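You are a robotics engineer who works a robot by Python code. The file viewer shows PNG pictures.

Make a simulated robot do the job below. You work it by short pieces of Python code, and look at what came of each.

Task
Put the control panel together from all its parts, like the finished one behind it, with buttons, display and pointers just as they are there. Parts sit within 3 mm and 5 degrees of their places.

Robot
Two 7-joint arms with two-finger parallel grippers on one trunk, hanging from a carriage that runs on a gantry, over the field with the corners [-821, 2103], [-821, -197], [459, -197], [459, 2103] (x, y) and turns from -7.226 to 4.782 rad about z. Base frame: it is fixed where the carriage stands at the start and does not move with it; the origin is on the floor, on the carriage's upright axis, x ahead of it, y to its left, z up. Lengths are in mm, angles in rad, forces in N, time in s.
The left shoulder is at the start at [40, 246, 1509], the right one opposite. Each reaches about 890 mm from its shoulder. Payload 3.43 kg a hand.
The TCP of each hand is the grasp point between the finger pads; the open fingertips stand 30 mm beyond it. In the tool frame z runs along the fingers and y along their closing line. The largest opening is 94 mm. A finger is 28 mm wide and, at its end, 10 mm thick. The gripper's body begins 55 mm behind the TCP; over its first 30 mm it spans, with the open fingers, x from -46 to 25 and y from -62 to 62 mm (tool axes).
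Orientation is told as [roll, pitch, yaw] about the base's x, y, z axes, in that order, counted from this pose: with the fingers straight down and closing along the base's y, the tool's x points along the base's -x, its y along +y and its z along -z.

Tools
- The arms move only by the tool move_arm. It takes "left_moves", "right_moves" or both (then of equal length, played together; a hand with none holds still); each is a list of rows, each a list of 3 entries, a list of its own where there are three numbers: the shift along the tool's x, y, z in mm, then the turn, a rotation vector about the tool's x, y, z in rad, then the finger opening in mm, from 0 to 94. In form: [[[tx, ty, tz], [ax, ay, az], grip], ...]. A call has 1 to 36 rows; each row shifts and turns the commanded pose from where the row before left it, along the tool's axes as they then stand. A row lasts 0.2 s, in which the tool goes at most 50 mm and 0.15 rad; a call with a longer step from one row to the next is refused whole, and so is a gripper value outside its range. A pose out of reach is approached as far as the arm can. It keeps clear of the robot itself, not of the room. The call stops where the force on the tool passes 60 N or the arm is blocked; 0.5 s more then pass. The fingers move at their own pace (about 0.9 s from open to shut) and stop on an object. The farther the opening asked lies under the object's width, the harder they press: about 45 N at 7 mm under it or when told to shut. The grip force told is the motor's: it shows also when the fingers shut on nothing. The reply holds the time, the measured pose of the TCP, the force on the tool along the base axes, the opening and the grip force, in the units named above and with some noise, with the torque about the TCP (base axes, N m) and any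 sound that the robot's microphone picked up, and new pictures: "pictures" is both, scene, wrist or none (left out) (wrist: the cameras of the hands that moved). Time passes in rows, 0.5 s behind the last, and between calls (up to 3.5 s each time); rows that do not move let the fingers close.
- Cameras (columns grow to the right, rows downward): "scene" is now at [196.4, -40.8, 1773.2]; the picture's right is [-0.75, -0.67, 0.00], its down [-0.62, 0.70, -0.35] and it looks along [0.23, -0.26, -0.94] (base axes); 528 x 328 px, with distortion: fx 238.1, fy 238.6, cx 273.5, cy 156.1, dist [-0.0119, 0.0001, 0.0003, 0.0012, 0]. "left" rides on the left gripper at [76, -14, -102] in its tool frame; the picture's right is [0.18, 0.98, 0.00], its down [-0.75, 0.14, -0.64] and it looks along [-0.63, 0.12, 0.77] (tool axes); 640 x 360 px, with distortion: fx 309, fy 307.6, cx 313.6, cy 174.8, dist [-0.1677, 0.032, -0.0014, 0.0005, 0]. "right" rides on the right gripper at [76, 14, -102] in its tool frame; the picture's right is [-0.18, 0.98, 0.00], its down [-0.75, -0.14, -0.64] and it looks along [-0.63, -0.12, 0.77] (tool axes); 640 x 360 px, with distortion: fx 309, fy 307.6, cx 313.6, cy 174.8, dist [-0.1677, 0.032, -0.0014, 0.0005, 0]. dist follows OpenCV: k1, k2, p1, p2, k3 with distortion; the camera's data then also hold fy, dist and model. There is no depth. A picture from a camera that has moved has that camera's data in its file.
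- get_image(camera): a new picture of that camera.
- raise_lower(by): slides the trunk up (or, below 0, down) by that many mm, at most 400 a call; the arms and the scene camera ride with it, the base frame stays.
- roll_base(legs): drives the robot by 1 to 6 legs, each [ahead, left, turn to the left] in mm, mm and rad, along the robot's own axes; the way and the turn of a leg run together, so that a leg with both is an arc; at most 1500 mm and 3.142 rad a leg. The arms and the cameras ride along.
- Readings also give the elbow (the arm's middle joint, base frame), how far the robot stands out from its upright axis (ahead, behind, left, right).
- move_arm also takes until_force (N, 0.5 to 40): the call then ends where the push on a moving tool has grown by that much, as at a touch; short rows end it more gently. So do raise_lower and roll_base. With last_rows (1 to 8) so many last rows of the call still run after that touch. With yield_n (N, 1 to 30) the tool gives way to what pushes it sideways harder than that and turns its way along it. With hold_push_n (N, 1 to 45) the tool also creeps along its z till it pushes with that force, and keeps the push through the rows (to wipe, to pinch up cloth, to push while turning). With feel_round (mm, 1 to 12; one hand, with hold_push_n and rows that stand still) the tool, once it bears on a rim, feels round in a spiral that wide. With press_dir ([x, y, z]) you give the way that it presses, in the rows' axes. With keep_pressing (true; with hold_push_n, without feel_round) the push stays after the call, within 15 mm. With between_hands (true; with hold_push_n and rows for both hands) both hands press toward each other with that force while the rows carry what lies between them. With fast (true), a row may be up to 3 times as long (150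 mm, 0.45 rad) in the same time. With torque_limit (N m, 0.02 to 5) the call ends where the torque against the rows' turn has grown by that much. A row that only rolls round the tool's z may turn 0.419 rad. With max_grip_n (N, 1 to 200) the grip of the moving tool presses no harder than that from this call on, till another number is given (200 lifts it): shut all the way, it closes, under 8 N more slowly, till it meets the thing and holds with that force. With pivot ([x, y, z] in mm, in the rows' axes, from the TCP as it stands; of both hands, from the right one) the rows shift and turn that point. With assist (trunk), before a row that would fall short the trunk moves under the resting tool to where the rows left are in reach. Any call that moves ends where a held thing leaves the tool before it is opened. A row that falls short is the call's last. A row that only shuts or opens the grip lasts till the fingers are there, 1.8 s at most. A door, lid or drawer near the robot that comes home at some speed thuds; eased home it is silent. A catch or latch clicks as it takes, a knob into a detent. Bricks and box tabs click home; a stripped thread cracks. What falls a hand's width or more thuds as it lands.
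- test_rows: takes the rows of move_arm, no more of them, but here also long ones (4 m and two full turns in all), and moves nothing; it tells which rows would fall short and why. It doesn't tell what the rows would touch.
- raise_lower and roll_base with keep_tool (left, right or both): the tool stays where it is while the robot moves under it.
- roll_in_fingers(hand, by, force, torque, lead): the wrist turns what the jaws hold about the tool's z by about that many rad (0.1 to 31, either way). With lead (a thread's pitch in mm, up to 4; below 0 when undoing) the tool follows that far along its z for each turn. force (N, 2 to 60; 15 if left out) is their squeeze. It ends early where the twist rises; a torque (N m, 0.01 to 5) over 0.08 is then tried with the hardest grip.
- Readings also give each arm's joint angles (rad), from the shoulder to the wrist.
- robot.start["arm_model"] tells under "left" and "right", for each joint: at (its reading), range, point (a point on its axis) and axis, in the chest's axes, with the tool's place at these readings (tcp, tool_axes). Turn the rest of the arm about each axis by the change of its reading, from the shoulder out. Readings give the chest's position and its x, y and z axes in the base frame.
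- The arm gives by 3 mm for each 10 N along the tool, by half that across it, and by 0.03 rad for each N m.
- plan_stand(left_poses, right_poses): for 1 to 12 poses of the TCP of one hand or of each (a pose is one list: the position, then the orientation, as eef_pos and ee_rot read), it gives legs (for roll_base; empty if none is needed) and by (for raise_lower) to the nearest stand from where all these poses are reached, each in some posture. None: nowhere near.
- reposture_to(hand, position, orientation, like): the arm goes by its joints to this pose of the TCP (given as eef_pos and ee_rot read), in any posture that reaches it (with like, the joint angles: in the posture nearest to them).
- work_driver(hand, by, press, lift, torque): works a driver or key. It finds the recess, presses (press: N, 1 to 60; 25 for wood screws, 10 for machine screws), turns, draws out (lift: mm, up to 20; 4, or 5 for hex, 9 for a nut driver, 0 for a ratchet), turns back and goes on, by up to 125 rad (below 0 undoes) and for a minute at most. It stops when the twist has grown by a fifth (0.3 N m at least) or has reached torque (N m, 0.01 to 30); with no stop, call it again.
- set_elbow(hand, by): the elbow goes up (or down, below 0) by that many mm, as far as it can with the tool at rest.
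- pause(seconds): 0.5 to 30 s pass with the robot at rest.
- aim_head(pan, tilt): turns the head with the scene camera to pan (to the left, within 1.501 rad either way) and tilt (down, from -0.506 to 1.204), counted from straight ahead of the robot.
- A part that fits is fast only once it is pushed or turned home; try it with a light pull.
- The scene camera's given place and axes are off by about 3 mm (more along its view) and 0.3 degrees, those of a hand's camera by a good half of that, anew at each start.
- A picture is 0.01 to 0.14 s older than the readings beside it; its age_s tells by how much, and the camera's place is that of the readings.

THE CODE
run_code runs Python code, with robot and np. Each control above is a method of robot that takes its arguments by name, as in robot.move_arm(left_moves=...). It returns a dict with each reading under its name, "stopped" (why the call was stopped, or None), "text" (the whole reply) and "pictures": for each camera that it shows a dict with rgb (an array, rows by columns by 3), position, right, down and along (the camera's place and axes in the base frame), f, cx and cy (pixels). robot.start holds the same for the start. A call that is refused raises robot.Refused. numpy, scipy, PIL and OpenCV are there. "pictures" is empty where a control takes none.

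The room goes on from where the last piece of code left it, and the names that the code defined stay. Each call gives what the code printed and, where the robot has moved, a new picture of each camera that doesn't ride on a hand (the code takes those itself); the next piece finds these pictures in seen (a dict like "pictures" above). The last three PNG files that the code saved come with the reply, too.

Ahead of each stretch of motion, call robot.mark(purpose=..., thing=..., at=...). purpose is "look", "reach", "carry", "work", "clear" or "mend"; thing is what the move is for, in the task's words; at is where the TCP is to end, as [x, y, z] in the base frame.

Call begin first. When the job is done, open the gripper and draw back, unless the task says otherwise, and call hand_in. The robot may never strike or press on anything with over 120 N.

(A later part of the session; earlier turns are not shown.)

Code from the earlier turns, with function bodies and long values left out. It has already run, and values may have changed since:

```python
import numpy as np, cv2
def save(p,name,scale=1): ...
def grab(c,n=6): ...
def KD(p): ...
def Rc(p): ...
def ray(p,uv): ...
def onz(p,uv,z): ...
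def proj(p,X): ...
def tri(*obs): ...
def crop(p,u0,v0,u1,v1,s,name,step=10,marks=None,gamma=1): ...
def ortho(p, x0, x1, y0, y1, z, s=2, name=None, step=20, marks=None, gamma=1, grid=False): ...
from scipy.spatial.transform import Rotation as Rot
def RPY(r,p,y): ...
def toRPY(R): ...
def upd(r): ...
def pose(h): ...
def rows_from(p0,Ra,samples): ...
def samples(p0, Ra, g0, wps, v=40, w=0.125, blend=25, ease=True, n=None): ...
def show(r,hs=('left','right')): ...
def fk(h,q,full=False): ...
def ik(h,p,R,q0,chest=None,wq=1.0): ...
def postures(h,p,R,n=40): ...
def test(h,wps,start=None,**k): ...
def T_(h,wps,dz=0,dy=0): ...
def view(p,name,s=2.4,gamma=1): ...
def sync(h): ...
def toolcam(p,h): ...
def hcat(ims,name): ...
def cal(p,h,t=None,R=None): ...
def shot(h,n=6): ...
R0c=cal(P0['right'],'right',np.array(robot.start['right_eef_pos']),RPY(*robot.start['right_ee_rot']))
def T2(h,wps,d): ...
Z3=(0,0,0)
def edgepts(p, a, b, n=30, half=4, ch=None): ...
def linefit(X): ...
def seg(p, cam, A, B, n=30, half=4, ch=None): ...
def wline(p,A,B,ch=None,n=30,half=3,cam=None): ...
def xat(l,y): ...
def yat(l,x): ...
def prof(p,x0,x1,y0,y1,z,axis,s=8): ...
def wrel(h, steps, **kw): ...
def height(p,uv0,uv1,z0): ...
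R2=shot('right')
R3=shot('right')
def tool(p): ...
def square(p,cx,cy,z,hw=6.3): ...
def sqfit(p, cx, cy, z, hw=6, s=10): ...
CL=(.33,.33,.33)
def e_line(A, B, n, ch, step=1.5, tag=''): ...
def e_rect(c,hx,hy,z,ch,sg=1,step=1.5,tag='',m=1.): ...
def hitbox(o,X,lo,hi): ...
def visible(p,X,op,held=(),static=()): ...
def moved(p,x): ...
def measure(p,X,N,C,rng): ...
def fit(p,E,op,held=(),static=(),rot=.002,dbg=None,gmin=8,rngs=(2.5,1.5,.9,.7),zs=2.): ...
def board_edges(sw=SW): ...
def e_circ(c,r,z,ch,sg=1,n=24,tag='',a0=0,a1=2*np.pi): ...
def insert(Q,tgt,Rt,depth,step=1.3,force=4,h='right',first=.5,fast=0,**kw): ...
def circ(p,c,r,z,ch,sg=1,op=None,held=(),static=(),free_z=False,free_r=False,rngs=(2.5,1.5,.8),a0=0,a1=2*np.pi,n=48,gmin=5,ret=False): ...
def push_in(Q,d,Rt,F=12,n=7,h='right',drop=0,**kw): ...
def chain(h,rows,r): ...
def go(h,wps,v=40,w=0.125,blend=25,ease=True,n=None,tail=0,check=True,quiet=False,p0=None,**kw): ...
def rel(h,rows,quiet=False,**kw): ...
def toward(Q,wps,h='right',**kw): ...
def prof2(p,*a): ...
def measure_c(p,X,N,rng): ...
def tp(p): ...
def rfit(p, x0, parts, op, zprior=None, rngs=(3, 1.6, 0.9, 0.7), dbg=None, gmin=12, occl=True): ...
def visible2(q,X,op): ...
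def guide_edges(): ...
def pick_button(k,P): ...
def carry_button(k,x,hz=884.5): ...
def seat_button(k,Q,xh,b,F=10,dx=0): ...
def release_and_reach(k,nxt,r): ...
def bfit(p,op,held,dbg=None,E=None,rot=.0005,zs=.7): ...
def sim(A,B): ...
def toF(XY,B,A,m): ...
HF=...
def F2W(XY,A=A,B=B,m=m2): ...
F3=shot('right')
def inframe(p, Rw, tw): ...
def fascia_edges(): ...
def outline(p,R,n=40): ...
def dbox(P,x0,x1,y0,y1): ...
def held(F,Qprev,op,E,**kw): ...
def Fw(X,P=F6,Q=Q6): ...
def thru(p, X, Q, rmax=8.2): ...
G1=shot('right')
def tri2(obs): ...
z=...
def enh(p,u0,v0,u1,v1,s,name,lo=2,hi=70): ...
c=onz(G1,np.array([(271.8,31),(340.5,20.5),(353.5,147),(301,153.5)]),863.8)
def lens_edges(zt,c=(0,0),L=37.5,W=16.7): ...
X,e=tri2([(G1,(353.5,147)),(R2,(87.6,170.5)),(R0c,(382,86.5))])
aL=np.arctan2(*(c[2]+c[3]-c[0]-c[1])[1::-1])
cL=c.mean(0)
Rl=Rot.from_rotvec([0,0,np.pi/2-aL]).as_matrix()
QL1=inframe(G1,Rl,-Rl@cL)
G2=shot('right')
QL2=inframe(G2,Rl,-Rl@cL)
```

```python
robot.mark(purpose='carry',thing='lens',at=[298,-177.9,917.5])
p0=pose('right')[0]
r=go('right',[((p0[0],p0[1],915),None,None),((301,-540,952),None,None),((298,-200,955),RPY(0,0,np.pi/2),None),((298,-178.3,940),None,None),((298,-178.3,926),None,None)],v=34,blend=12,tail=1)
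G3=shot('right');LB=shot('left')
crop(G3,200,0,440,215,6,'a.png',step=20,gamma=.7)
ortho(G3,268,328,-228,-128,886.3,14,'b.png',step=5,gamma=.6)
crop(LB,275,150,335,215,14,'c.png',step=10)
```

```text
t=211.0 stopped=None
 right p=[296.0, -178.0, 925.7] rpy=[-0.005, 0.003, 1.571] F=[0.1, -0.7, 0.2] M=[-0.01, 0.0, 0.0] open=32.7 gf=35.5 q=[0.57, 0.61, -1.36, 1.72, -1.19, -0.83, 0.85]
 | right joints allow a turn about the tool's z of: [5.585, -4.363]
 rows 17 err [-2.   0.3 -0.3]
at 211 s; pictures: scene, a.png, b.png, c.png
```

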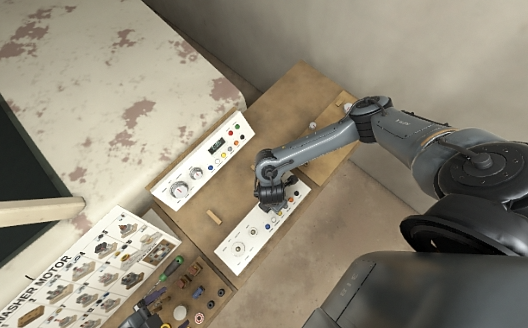

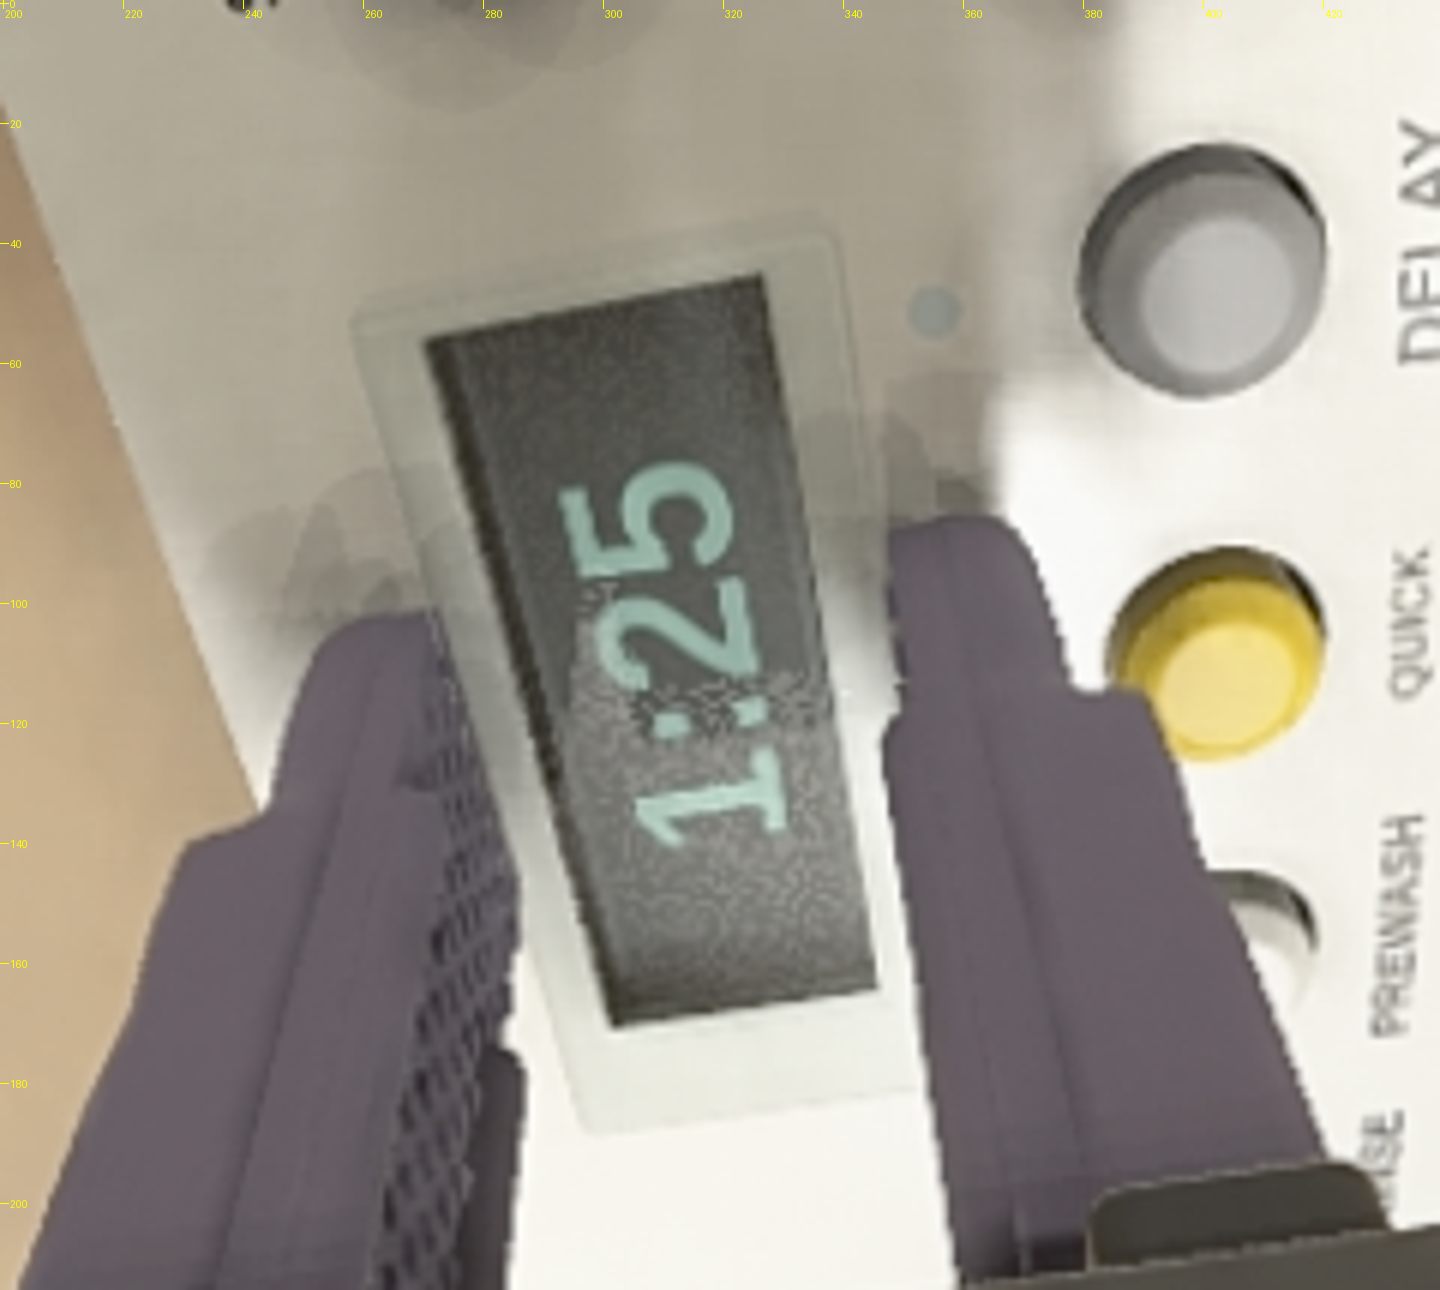

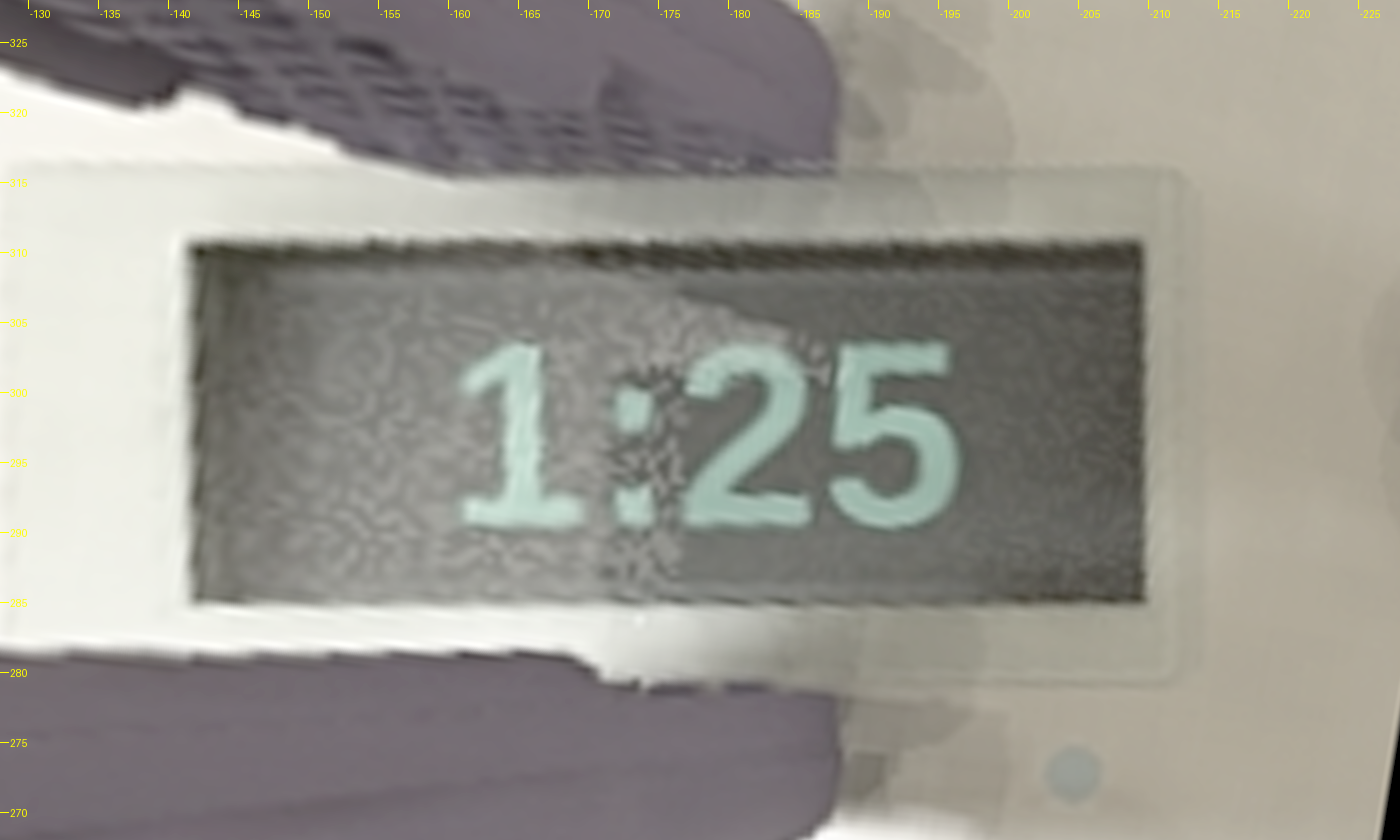

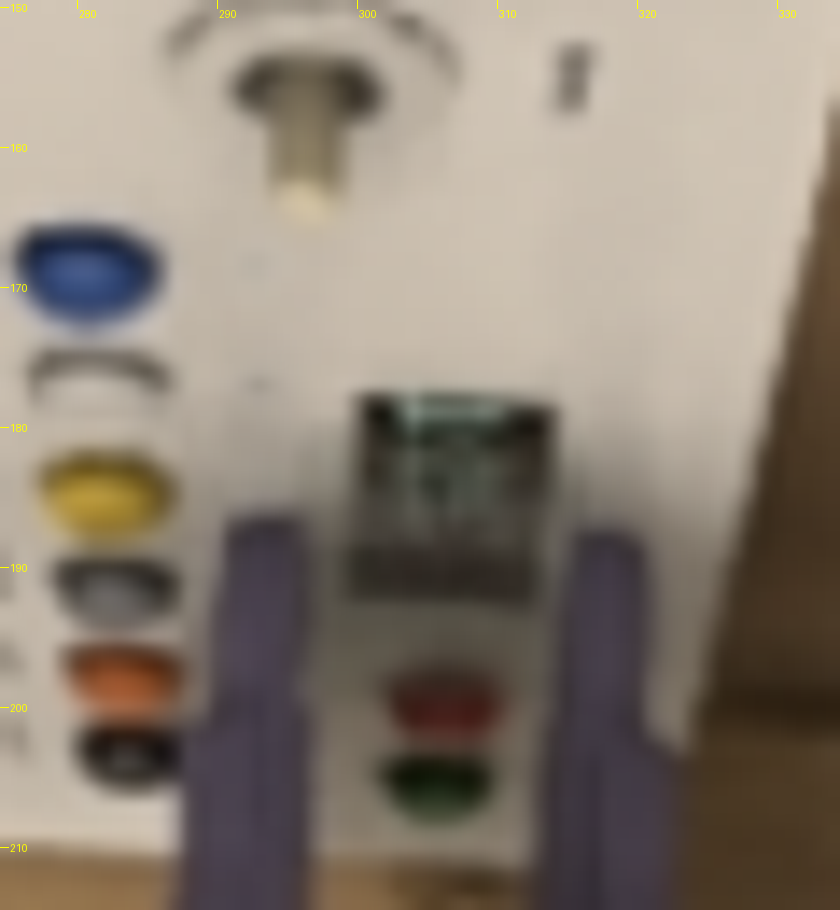

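```python
ZT=886.3
EW=e_line((285,-210,ZT),(285,-146,ZT),(-1,0,0),CL,tag='x0')+e_line((311,-210,ZT),(311,-146,ZT),(1,0,0),CL,tag='x1')+e_line((286,-211.7,ZT),(310,-211.7,ZT),(0,-1,0),CL,tag='y0')+e_line((286,-143.8,ZT),(310,-143.8,ZT),(0,1,0),CL,tag='y1')
EW+=e_circ((273,-206.6),2,ZT,(2,0,-1),sg=-1,n=16,tag='dot')+e_line((336,-225,ZT),(336,-170,ZT),(-1,0,0),(0,0,1),tag='back')
for k in('grey','yellow'): EW+=e_circ(HF[k],9,ZT,CL,sg=-1,n=16,tag=k,a0=np.pi+.5,a1=2*np.pi-.5)
QW=fit(G3,EW,33,rot=.004,dbg='a.png',gmin=5,rngs=(3,1.5,.9,.7))
print(Rot.from_matrix(RPY(0,0,np.pi/2)@QW['R'].T).as_rotvec().round(4))
# lens outline in a hand-aligned frame (TCP at origin, z up)
def handframe(p,yaw=np.pi/2):
    q=dict(p);q['t']=np.zeros(3);q['R']=RPY(0,0,yaw);return moved(q,np.zeros(6))
Hq=handframe(G3)
def line_prof(p,A_,B_,n,ch,rng=3,k=25):
    s=np.arange(-rng,rng+.01,.1);P=np.linspace(A_,B_,k)[:,None]+s[None,:,None]*np.array(n,float)
    uv=proj(p,P).astype(np.float32);return s,(cv2.remap(p['rgb'].astype(np.float32),uv[...,0],uv[...,1],cv2.INTER_CUBIC)@np.array(ch,float)).mean(0)
import matplotlib;matplotlib.use('Agg');import matplotlib.pyplot as plt
fig,ax=plt.subplots(2,3,figsize=(15,8));z=-24.5
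for a,(nm,A_,B_,n,o) in zip(ax.flat,[('far',(-10,38,z),(12,38,z),(0,1,0),38),('near',(-10,-38,z),(12,-38,z),(0,1,0),-38),('left near',(17,-34,z),(17,-20,z),(1,0,0),17),('left far',(17,24,z),(17,35,z),(1,0,0),17),('right near',(-17,-34,z),(-17,-20,z),(1,0,0),-17)]):
    s,v=line_prof(Hq,A_,B_,n,(1,0,0));a.plot(s+o,v);a.set_title(nm);a.grid()
plt.savefig('b.png',dpi=80);plt.close()
```

```text
fit dt [ 0.69 -1.56 -0.81] dr [-0.001   0.0084 -0.0027] n 186 med 0.15 TCP [ 296.69 -179.56  924.89]
    {'back': (0.02, 26), 'dot': (0.07, 16), 'grey': (-0.11, 16), 'x0': (0.06, 42), 'x1': (-0.07, 42), 'y0': (0.07, 16), 'y1': (0.03, 16), 'yellow': (-0.07, 12)}
[ 0.004  -0.0034  0.0025]
Traceback (most recent call last):
  File "code114", line 14, in <module>
    import matplotlib;matplotlib.use('Agg');import matplotlib.pyplot as plt
    ^^^^^^^^^^^^^^^^^
ModuleNotFoundError: No module named 'matplotlib'
at 211 s; pictures: a.png
```

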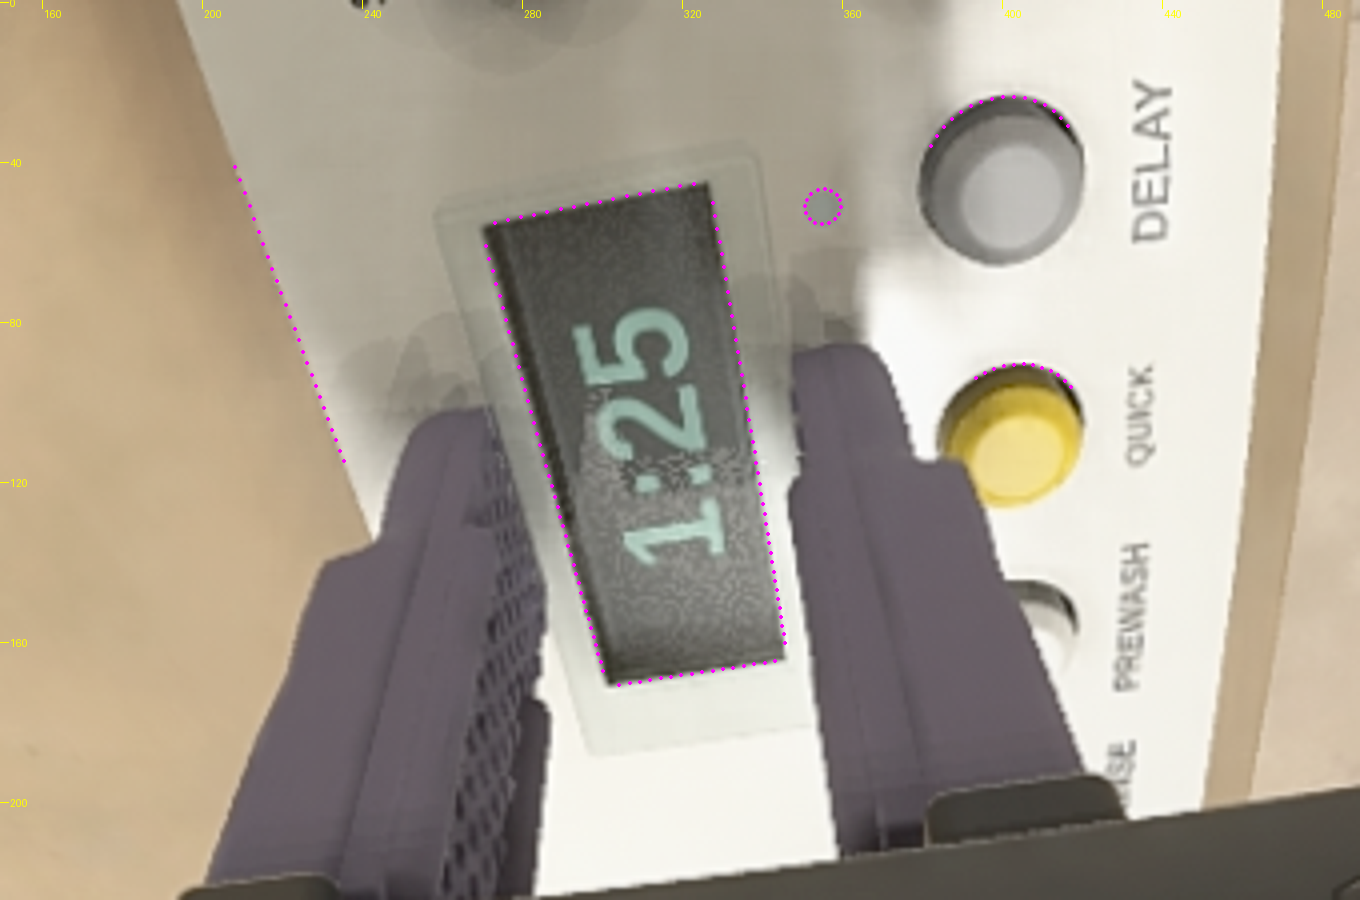

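```python
z=-24.5
for nm,A_,B_,n,o in [('far',(-10,38,z),(12,38,z),(0,1,0),38),('near',(-10,-38,z),(12,-38,z),(0,1,0),-38),('left near',(17,-34,z),(17,-20,z),(1,0,0),17),('left far',(17,24,z),(17,35,z),(1,0,0),17),('right near',(-17,-34,z),(-17,-20,z),(1,0,0),-17)]:
    s,v=line_prof(Hq,A_,B_,n,(1,0,0),rng=3.6);print(nm,' '.join(f'{a+o:.1f}:{b:.0f}' for a,b in zip(s[::3],v[::3])))
ortho(Hq,-24,24,-48,48,z,15,'a.png',step=2,gamma=1.6)
H2=handframe(G2);ortho(H2,-24,24,-48,48,z,15,'b.png',step=2,gamma=.8)
```

```text
far 34.4:229 34.7:229 35.0:229 35.3:229 35.6:229 35.9:227 36.2:226 36.5:228 36.8:232 37.1:237 37.4:242 37.7:245 38.0:245 38.3:245 38.6:244 38.9:244 39.2:244 39.5:244 39.8:244 40.1:244 40.4:244 40.7:244 41.0:244 41.3:244 41.6:244
near -41.6:137 -41.3:137 -41.0:137 -40.7:138 -40.4:137 -40.1:135 -39.8:132 -39.5:130 -39.2:130 -38.9:130 -38.6:128 -38.3:127 -38.0:129 -37.7:131 -37.4:131 -37.1:128 -36.8:126 -36.5:122 -36.2:93 -35.9:56 -35.6:41 -35.3:42 -35.0:45 -34.7:46 -34.4:46
left near 13.4:127 13.7:126 14.0:125 14.3:124 14.6:122 14.9:121 15.2:118 15.5:115 15.8:113 16.1:118 16.4:128 16.7:133 17.0:132 17.3:132 17.6:132 17.9:132 18.2:132 18.5:133 18.8:134 19.1:134 19.4:134 19.7:135 20.0:135 20.3:136 20.6:136
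left far 13.4:223 13.7:223 14.0:224 14.3:224 14.6:224 14.9:223 15.2:222 15.5:219 15.8:216 16.1:213 16.4:217 16.7:230 17.0:242 17.3:244 17.6:242 17.9:241 18.2:241 18.5:241 18.8:242 19.1:244 19.4:245 19.7:235 20.0:212 20.3:179 20.6:144
right near -20.6:120 -20.3:120 -20.0:120 -19.7:120 -19.4:120 -19.1:120 -18.8:120 -18.5:120 -18.2:122 -17.9:124 -17.6:127 -17.3:128 -17.0:123 -16.7:114 -16.4:116 -16.1:122 -15.8:120 -15.5:116 -15.2:116 -14.9:116 -14.6:117 -14.3:117 -14.0:117 -13.7:117 -13.4:117
at 211 s; pictures: a.png, b.png
```

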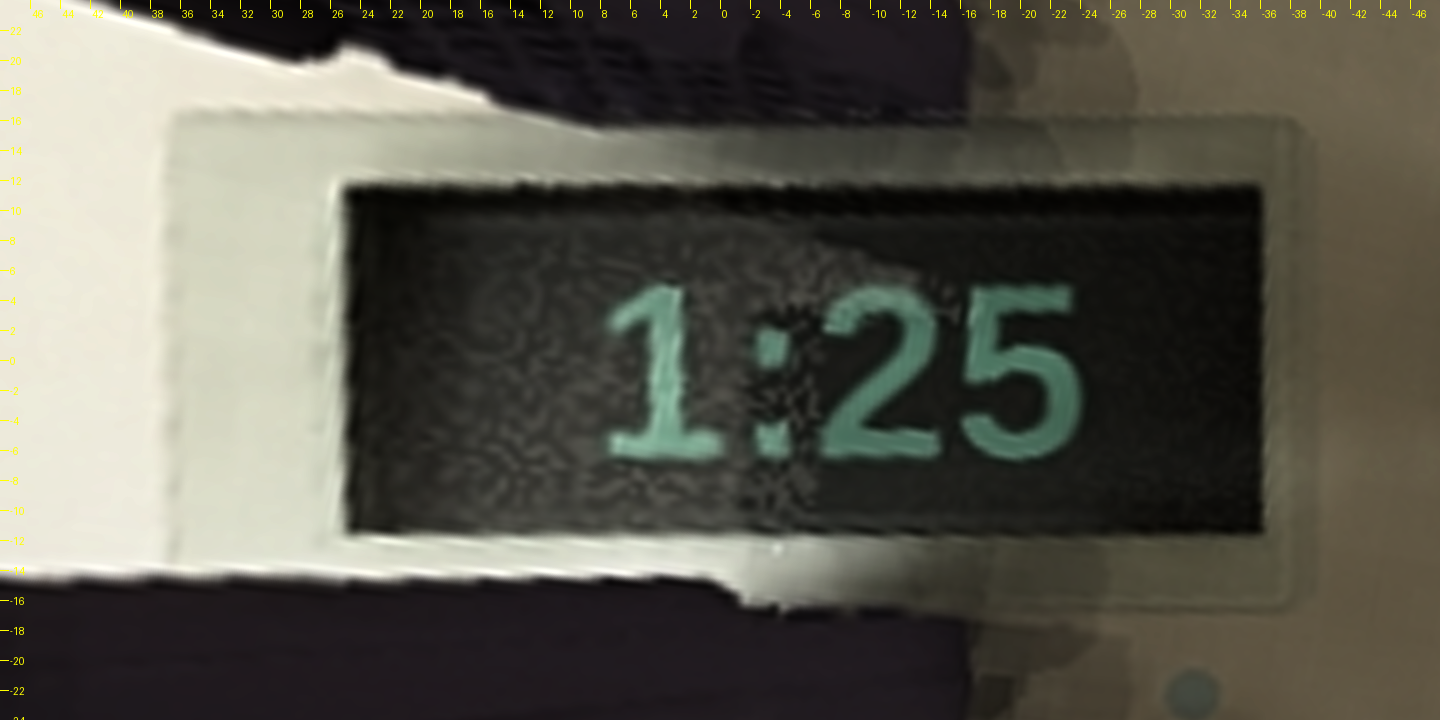

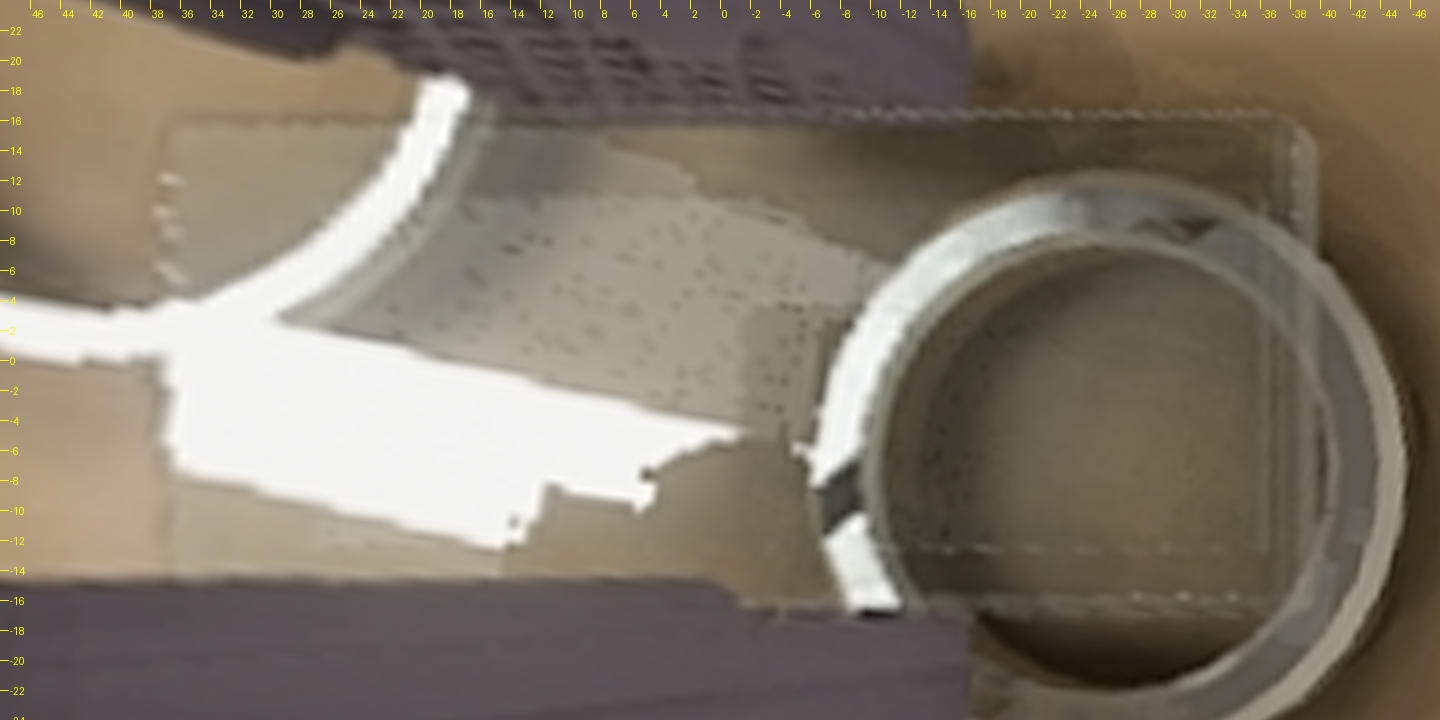

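```python
r=insert(QW,(298.15,-177.35),RPY(0,0,np.pi/2+.002),10.5,step=1.2,force=9,first=.3)
print(r['text'][:160])
G4=shot('right');QW4=fit(G4,EW,33,rot=.004,dbg='a.png',gmin=5,rngs=(3,1.5,.9,.7))
```

```text
corr [1.46 2.21] [ 0.004  -0.0034  0.0045]
t=212.7 stopped=stopped in row 6 (right hand): the force on the tool changed by as much as was asked; the commanded pose now lies on the row's line, as far along as the tool got
 right p=[299.0, -175.7, 922.3] rpy=[-0.003, 0.005, 1.571] F=[-1.2, -1.7, 0.9] M=[-0.04, 0.05, -0.03] open=32.7 gf=35.3 q=[0.58, 0.59, -1.36, 1.7, -1.19, -0.83, 0.84]
 | right joints allow a turn about the tool's z of: [5.585, -4.363]
 | stopped in row 6 (right hand): the force on the tool changed by as much as was asked; the commanded pose now lies on the row's line, as far along as the tool got
time: 212.7
left_eef_pos: [290.5, 229.2, 1058.9]
left_ee_rot: [0.058, -0.413, -1.709]
left_ft_force: [0.6, 0.2, 0.3]
left_moment: [0.0, -0.01, -0.04]
left_openi
fit dt [ 0.08 -1.02 -0.43] dr [-0.0014  0.01   -0.0032] n 190 med 0.16 TCP [ 299.08 -176.72  921.87]
    {'back': (-0.0, 27), 'dot': (0.03, 16), 'grey': (-0.14, 16), 'x0': (0.05, 42), 'x1': (-0.04, 42), 'y0': (0.07, 16), 'y1': (0.04, 16), 'yellow': (-0.02, 15)}
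at 213 s; pictures: scene, a.png
```

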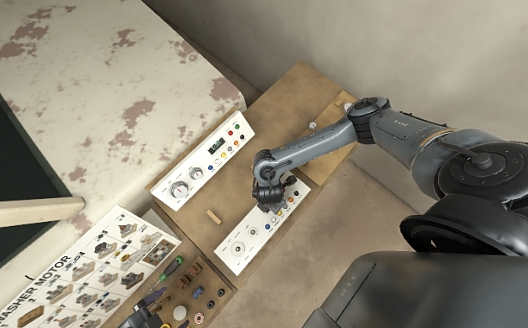

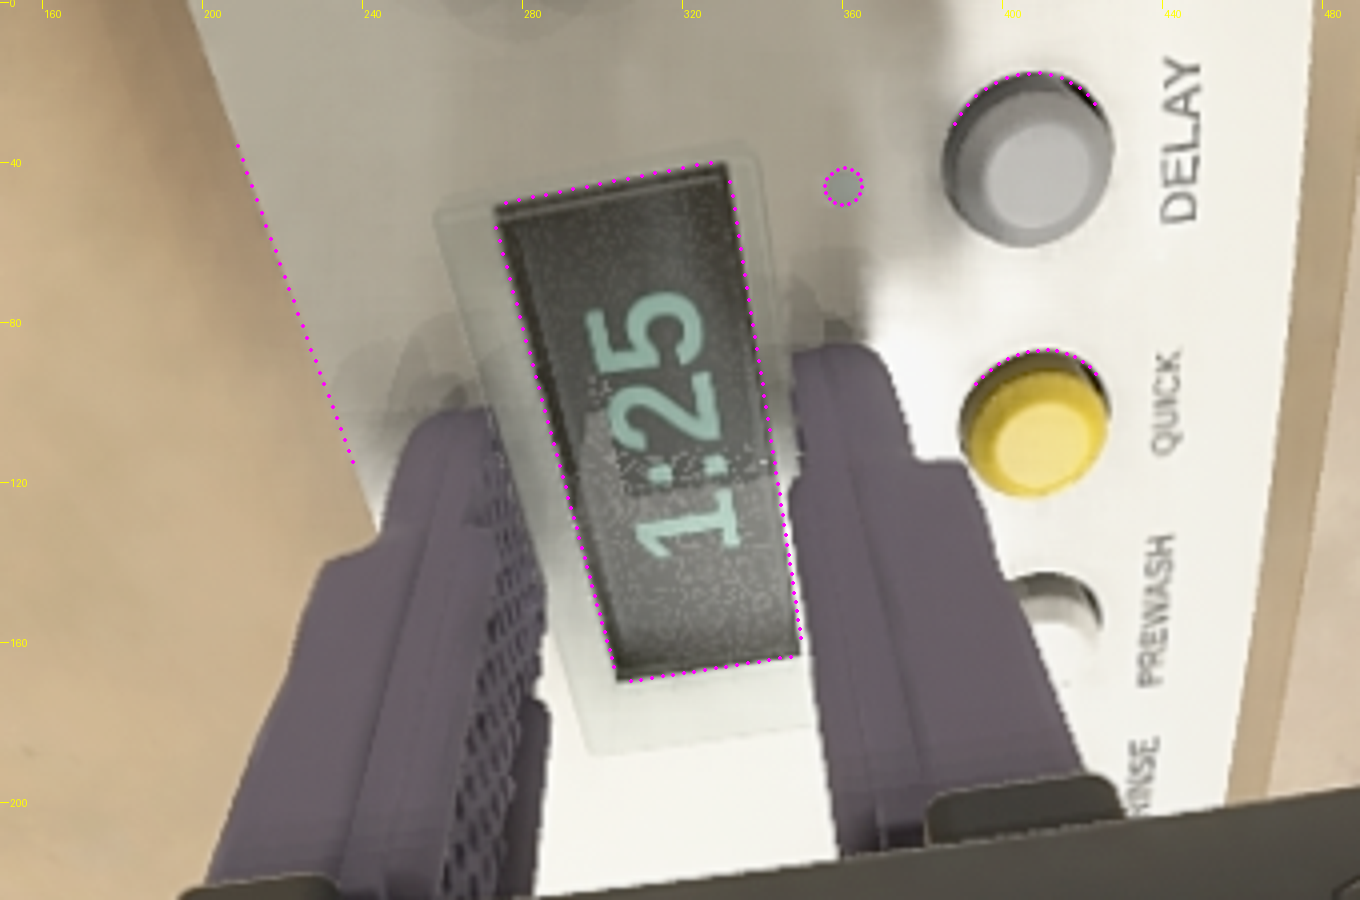

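```python
ortho(QW4,276,320,-222,-132,ZT,16,'a.png',step=2,gamma=.6)
for nm,A_,B_,n,o in [('near',(290,-210,ZT),(307,-210,ZT),(0,1,0),-210),('far',(290,-145,ZT),(307,-145,ZT),(0,1,0),-145),('x0',(286.5,-208,ZT),(286.5,-190,ZT),(1,0,0),286.5),('x1',(310,-208,ZT),(310,-190,ZT),(1,0,0),310)]:
    s,v=line_prof(QW4,A_,B_,n,CL,rng=3.2);print(nm,' '.join(f'{a+o:.1f}:{b:.0f}' for a,b in zip(s[::2],v[::2])))
print(Rot.from_matrix(RPY(0,0,np.pi/2)@QW4['R'].T).as_rotvec().round(4))
```

```text
near -213.2:117 -213.0:118 -212.8:118 -212.6:119 -212.4:121 -212.2:123 -212.0:117 -211.8:99 -211.6:78 -211.4:60 -211.2:47 -211.0:38 -210.8:34 -210.6:39 -210.4:51 -210.2:60 -210.0:60 -209.8:53 -209.6:44 -209.4:37 -209.2:35 -209.0:35 -208.8:36 -208.6:37 -208.4:37 -208.2:38 -208.0:38 -207.8:38 -207.6:38 -207.4:38 -207.2:38 -207.0:38 -206.8:39
far -148.2:62 -148.0:61 -147.8:60 -147.6:59 -147.4:58 -147.2:57 -147.0:56 -146.8:54 -146.6:54 -146.4:54 -146.2:55 -146.0:57 -145.8:59 -145.6:61 -145.4:61 -145.2:60 -145.0:56 -144.8:52 -144.6:49 -144.4:54 -144.2:68 -144.0:91 -143.8:120 -143.6:149 -143.4:173 -143.2:190 -143.0:200 -142.8:204 -142.6:205 -142.4:204 -142.2:202 -142.0:201 -141.8:201
x0 283.3:106 283.5:106 283.7:106 283.9:106 284.1:107 284.3:110 284.5:113 284.7:109 284.9:91 285.1:65 285.3:44 285.5:34 285.7:34 285.9:37 286.1:41 286.3:42 286.5:41 286.7:39 286.9:38 287.1:38 287.3:38 287.5:38 287.7:39 287.9:40 288.1:41 288.3:42 288.5:42 288.7:43 288.9:43 289.1:44 289.3:46 289.5:47 289.7:48
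x1 306.8:43 307.0:43 307.2:42 307.4:41 307.6:42 307.8:44 308.0:46 308.2:47 308.4:49 308.6:48 308.8:44 309.0:35 309.2:29 309.4:26 309.6:25 309.8:25 310.0:24 310.2:27 310.4:35 310.6:46 310.8:63 311.0:82 311.2:99 311.4:110 311.6:117 311.8:121 312.0:121 312.2:121 312.4:121 312.6:121 312.8:121 313.0:121 313.2:120
[ 0.0064 -0.007   0.003 ]
at 213 s; pictures: a.png
```

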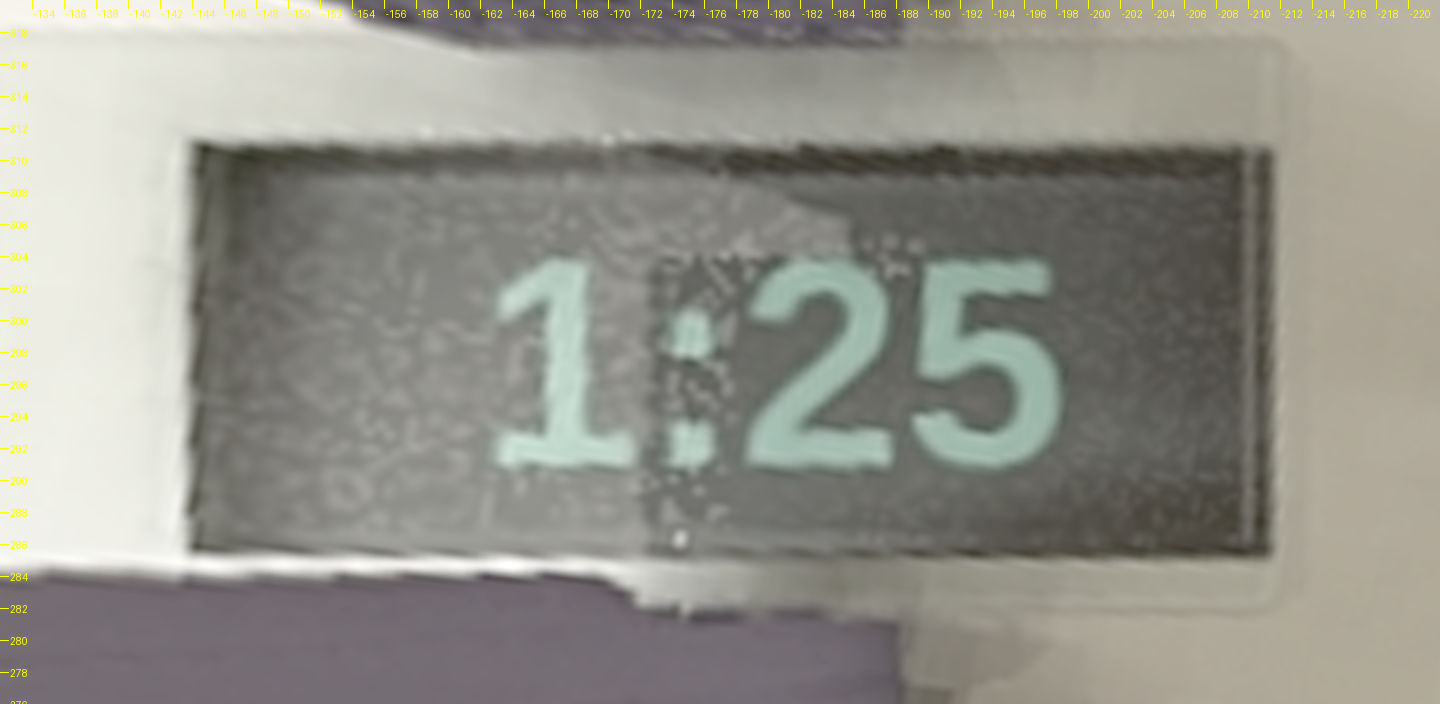

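```python
r=wrel('right',[((-.8,-.7,.3),(0,0,.003),27),(Z3,Z3,27)]+[((0,0,-1.2),Z3,27)]*7,until_force=9)
print(r['text'][:160])
G5=shot('right');QW5=fit(G5,EW,33,rot=.004,dbg='a.png',gmin=5,rngs=(3,1.5,.9,.7))
ortho(QW5,276,320,-222,-132,ZT,16,'b.png',step=2,gamma=.6)
```

```text
t=214.4 stopped=stopped in row 6 (right hand): the force on the tool changed by as much as was asked; the commanded pose now lies on the row's line, as far along as the tool got
 right p=[297.0, -176.2, 921.6] rpy=[-0.004, 0.003, 1.575] F=[-1.1, -1.3, -0.9] M=[-0.02, 0.08, -0.04] open=32.7 gf=35.1 q=[0.57, 0.6, -1.36, 1.7, -1.18, -0.83, 0.83]
 | right joints allow a turn about the tool's z of: [5.585, -4.363]
 | stopped in row 6 (right hand): the force on the tool changed by as much as was asked; the commanded pose now lies on the row's line, as far along as the tool got
time: 214.4
left_eef_pos: [290.5, 229.2, 1059.0]
left_ee_rot: [0.058, -0.413, -1.709]
left_ft_force: [0.4, -0.6, -0.8]
left_moment: [0.02, -0.01, 0.0]
left_open
fit dt [ 1.5  -0.87 -0.69] dr [-0.0027  0.0046 -0.003 ] n 189 med 0.14 TCP [ 298.5  -177.07  920.91]
    {'back': (-0.01, 27), 'dot': (0.1, 16), 'grey': (-0.12, 16), 'x0': (0.02, 42), 'x1': (-0.01, 42), 'y0': (0.06, 16), 'y1': (0.04, 16), 'yellow': (-0.06, 14)}
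at 214 s; pictures: scene, a.png, b.png
```

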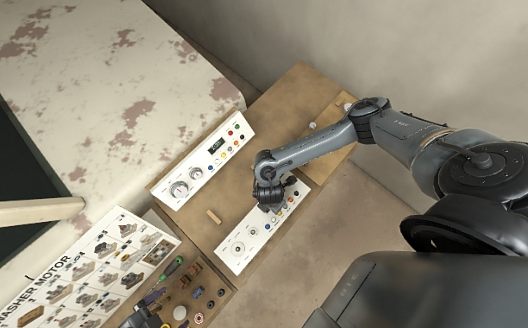

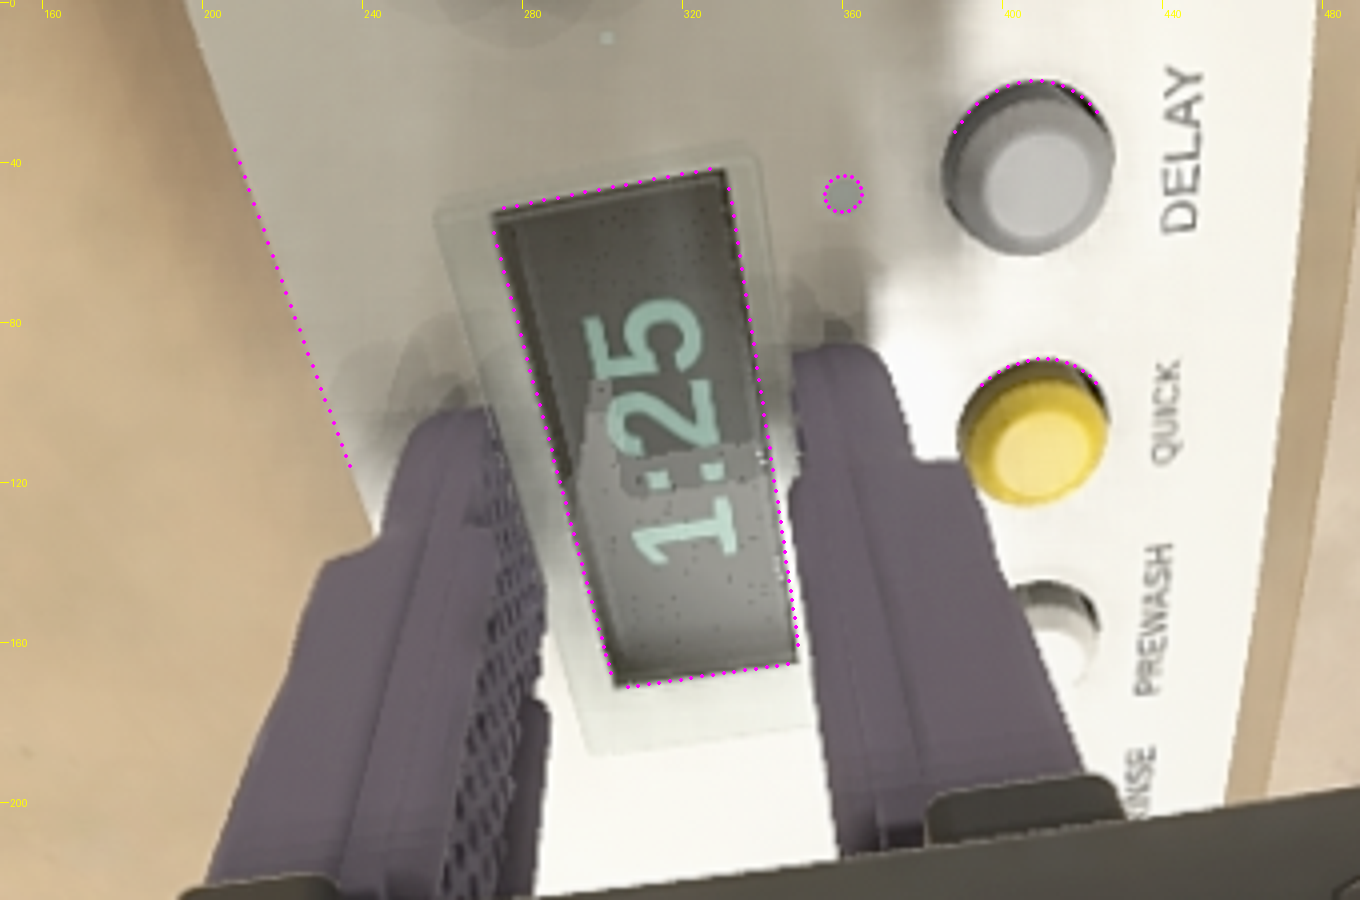

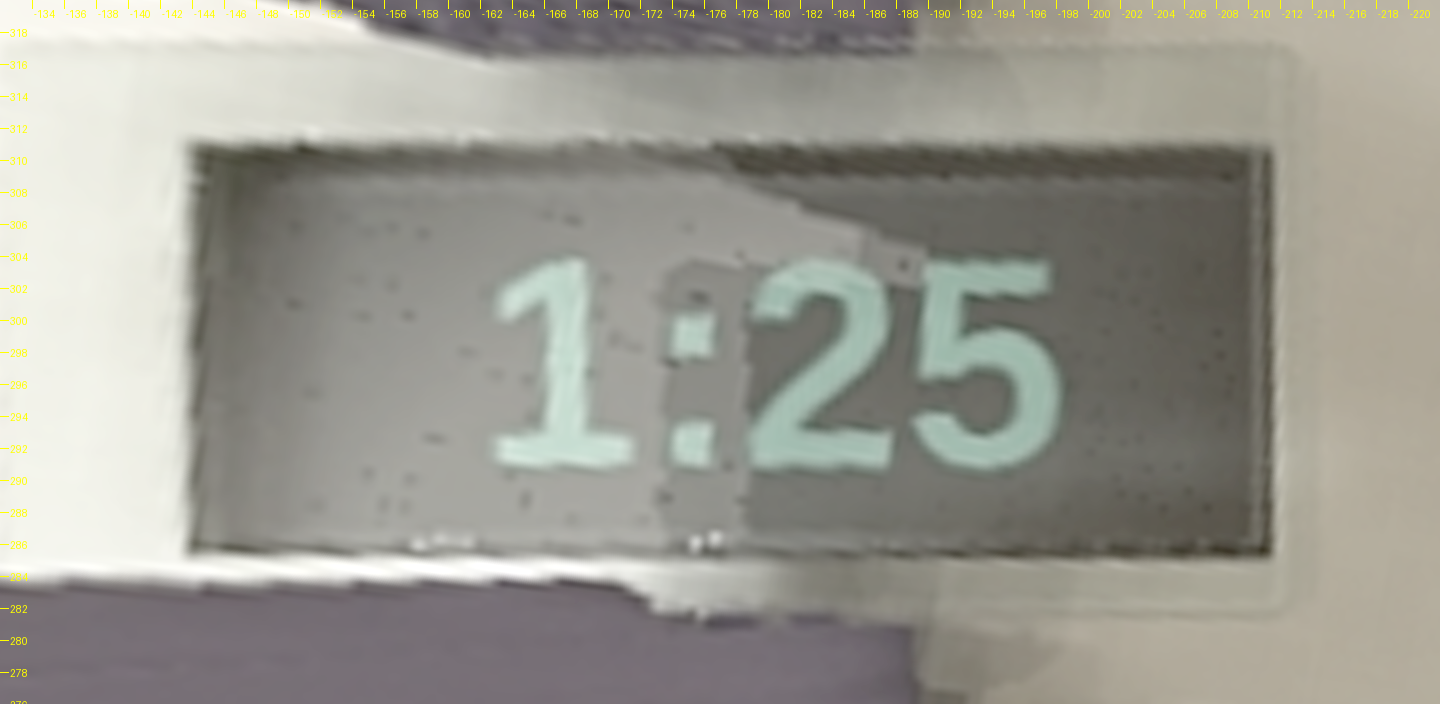

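```python
for nm,A_,B_,n,o in [('near',(290,-210,ZT),(307,-210,ZT),(0,1,0),-210),('far',(290,-145,ZT),(307,-145,ZT),(0,1,0),-145),('x0',(286.5,-208,ZT),(286.5,-190,ZT),(1,0,0),286.5),('x0far',(286.5,-156,ZT),(286.5,-146,ZT),(1,0,0),286.5),('x1',(310,-208,ZT),(310,-190,ZT),(1,0,0),310)]:
    s,v=line_prof(QW5,A_,B_,n,CL,rng=2.4);print(nm,' '.join(f'{a+o:.1f}:{b:.0f}' for a,b in zip(s[::2],v[::2])))
print(Rot.from_matrix(RPY(0,0,np.pi/2)@QW5['R'].T).as_rotvec().round(4))
for Q in(QW,QW4,QW5): print((Q['t']+Q['R']@np.array([0,0,34.5])).round(2))
```

```text
near -212.4:125 -212.2:131 -212.0:130 -211.8:112 -211.6:81 -211.4:52 -211.2:42 -211.0:47 -210.8:58 -210.6:62 -210.4:59 -210.2:51 -210.0:44 -209.8:41 -209.6:41 -209.4:42 -209.2:43 -209.0:43 -208.8:43 -208.6:43 -208.4:43 -208.2:44 -208.0:44 -207.8:45 -207.6:45
far -147.4:68 -147.2:67 -147.0:66 -146.8:65 -146.6:65 -146.4:65 -146.2:66 -146.0:68 -145.8:69 -145.6:70 -145.4:70 -145.2:68 -145.0:65 -144.8:62 -144.6:61 -144.4:67 -144.2:81 -144.0:102 -143.8:128 -143.6:153 -143.4:175 -143.2:191 -143.0:202 -142.8:209 -142.6:212
x0 284.1:108 284.3:111 284.5:114 284.7:110 284.9:93 285.1:67 285.3:45 285.5:37 285.7:40 285.9:47 286.1:51 286.3:52 286.5:52 286.7:51 286.9:50 287.1:50 287.3:50 287.5:50 287.7:51 287.9:51 288.1:52 288.3:52 288.5:53 288.7:54 288.9:55
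x0far 284.1:231 284.3:247 284.5:246 284.7:238 284.9:218 285.1:179 285.3:131 285.5:92 285.7:78 285.9:85 286.1:98 286.3:107 286.5:110 286.7:110 286.9:108 287.1:107 287.3:105 287.5:105 287.7:104 287.9:104 288.1:103 288.3:102 288.5:102 288.7:102 288.9:102
x1 307.6:49 307.8:51 308.0:53 308.2:54 308.4:55 308.6:53 308.8:47 309.0:40 309.2:35 309.4:34 309.6:34 309.8:33 310.0:33 310.2:36 310.4:42 310.6:52 310.8:68 311.0:86 311.2:104 311.4:117 311.6:125 311.8:127 312.0:127 312.2:125 312.4:125
[ 0.0057 -0.0006 -0.0012]
[ 296.58 -179.69  890.39]
[ 298.84 -176.94  887.37]
[ 298.48 -177.27  886.41]
at 214 s; pictures: none, as the robot has not moved
```

```python
r=push_in(QW5,(-.6,-.5),None,F=16,n=7)
print(r['text'][:160])
G6=shot('right');QW6=fit(G6,EW,33,rot=.004,dbg='a.png',gmin=5,rngs=(3,1.5,.9,.7))
ortho(QW6,276,320,-222,-132,ZT,16,'b.png',step=2,gamma=.6)
```

```text
corr [-0.6 -0.5] [0. 0. 0.]
t=216.2 stopped=None
 right p=[297.9, -177.9, 920.8] rpy=[-0.003, 0.004, 1.575] F=[-3.3, -2.6, 14.8] M=[-0.16, 0.22, -0.05] open=32.7 gf=35.1 q=[0.57, 0.59, -1.36, 1.69, -1.18, -0.83, 0.83]
 | right joints allow a turn about the tool's z of: [5.411, -4.363]
 | heard: snap
time: 216.2
left_eef_pos: [291.1, 228.7, 1057.3]
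left_ee_rot: [0.059, -0.413, -1.708]
left_ft_force: [1.0, -0.3, -0.4]
left_mean force: [-0.17, 0.04, 0.05]
left
fit dt [ 0.56  0.35 -0.96] dr [-0.0045  0.0111 -0.0033] n 188 med 0.15 TCP [ 298.46 -177.55  919.84]
    {'back': (-0.01, 26), 'dot': (0.02, 16), 'grey': (-0.18, 16), 'x0': (0.04, 42), 'x1': (-0.02, 42), 'y0': (0.11, 16), 'y1': (0.04, 16), 'yellow': (-0.04, 14)}
at 216 s; pictures: scene, a.png, b.png
```

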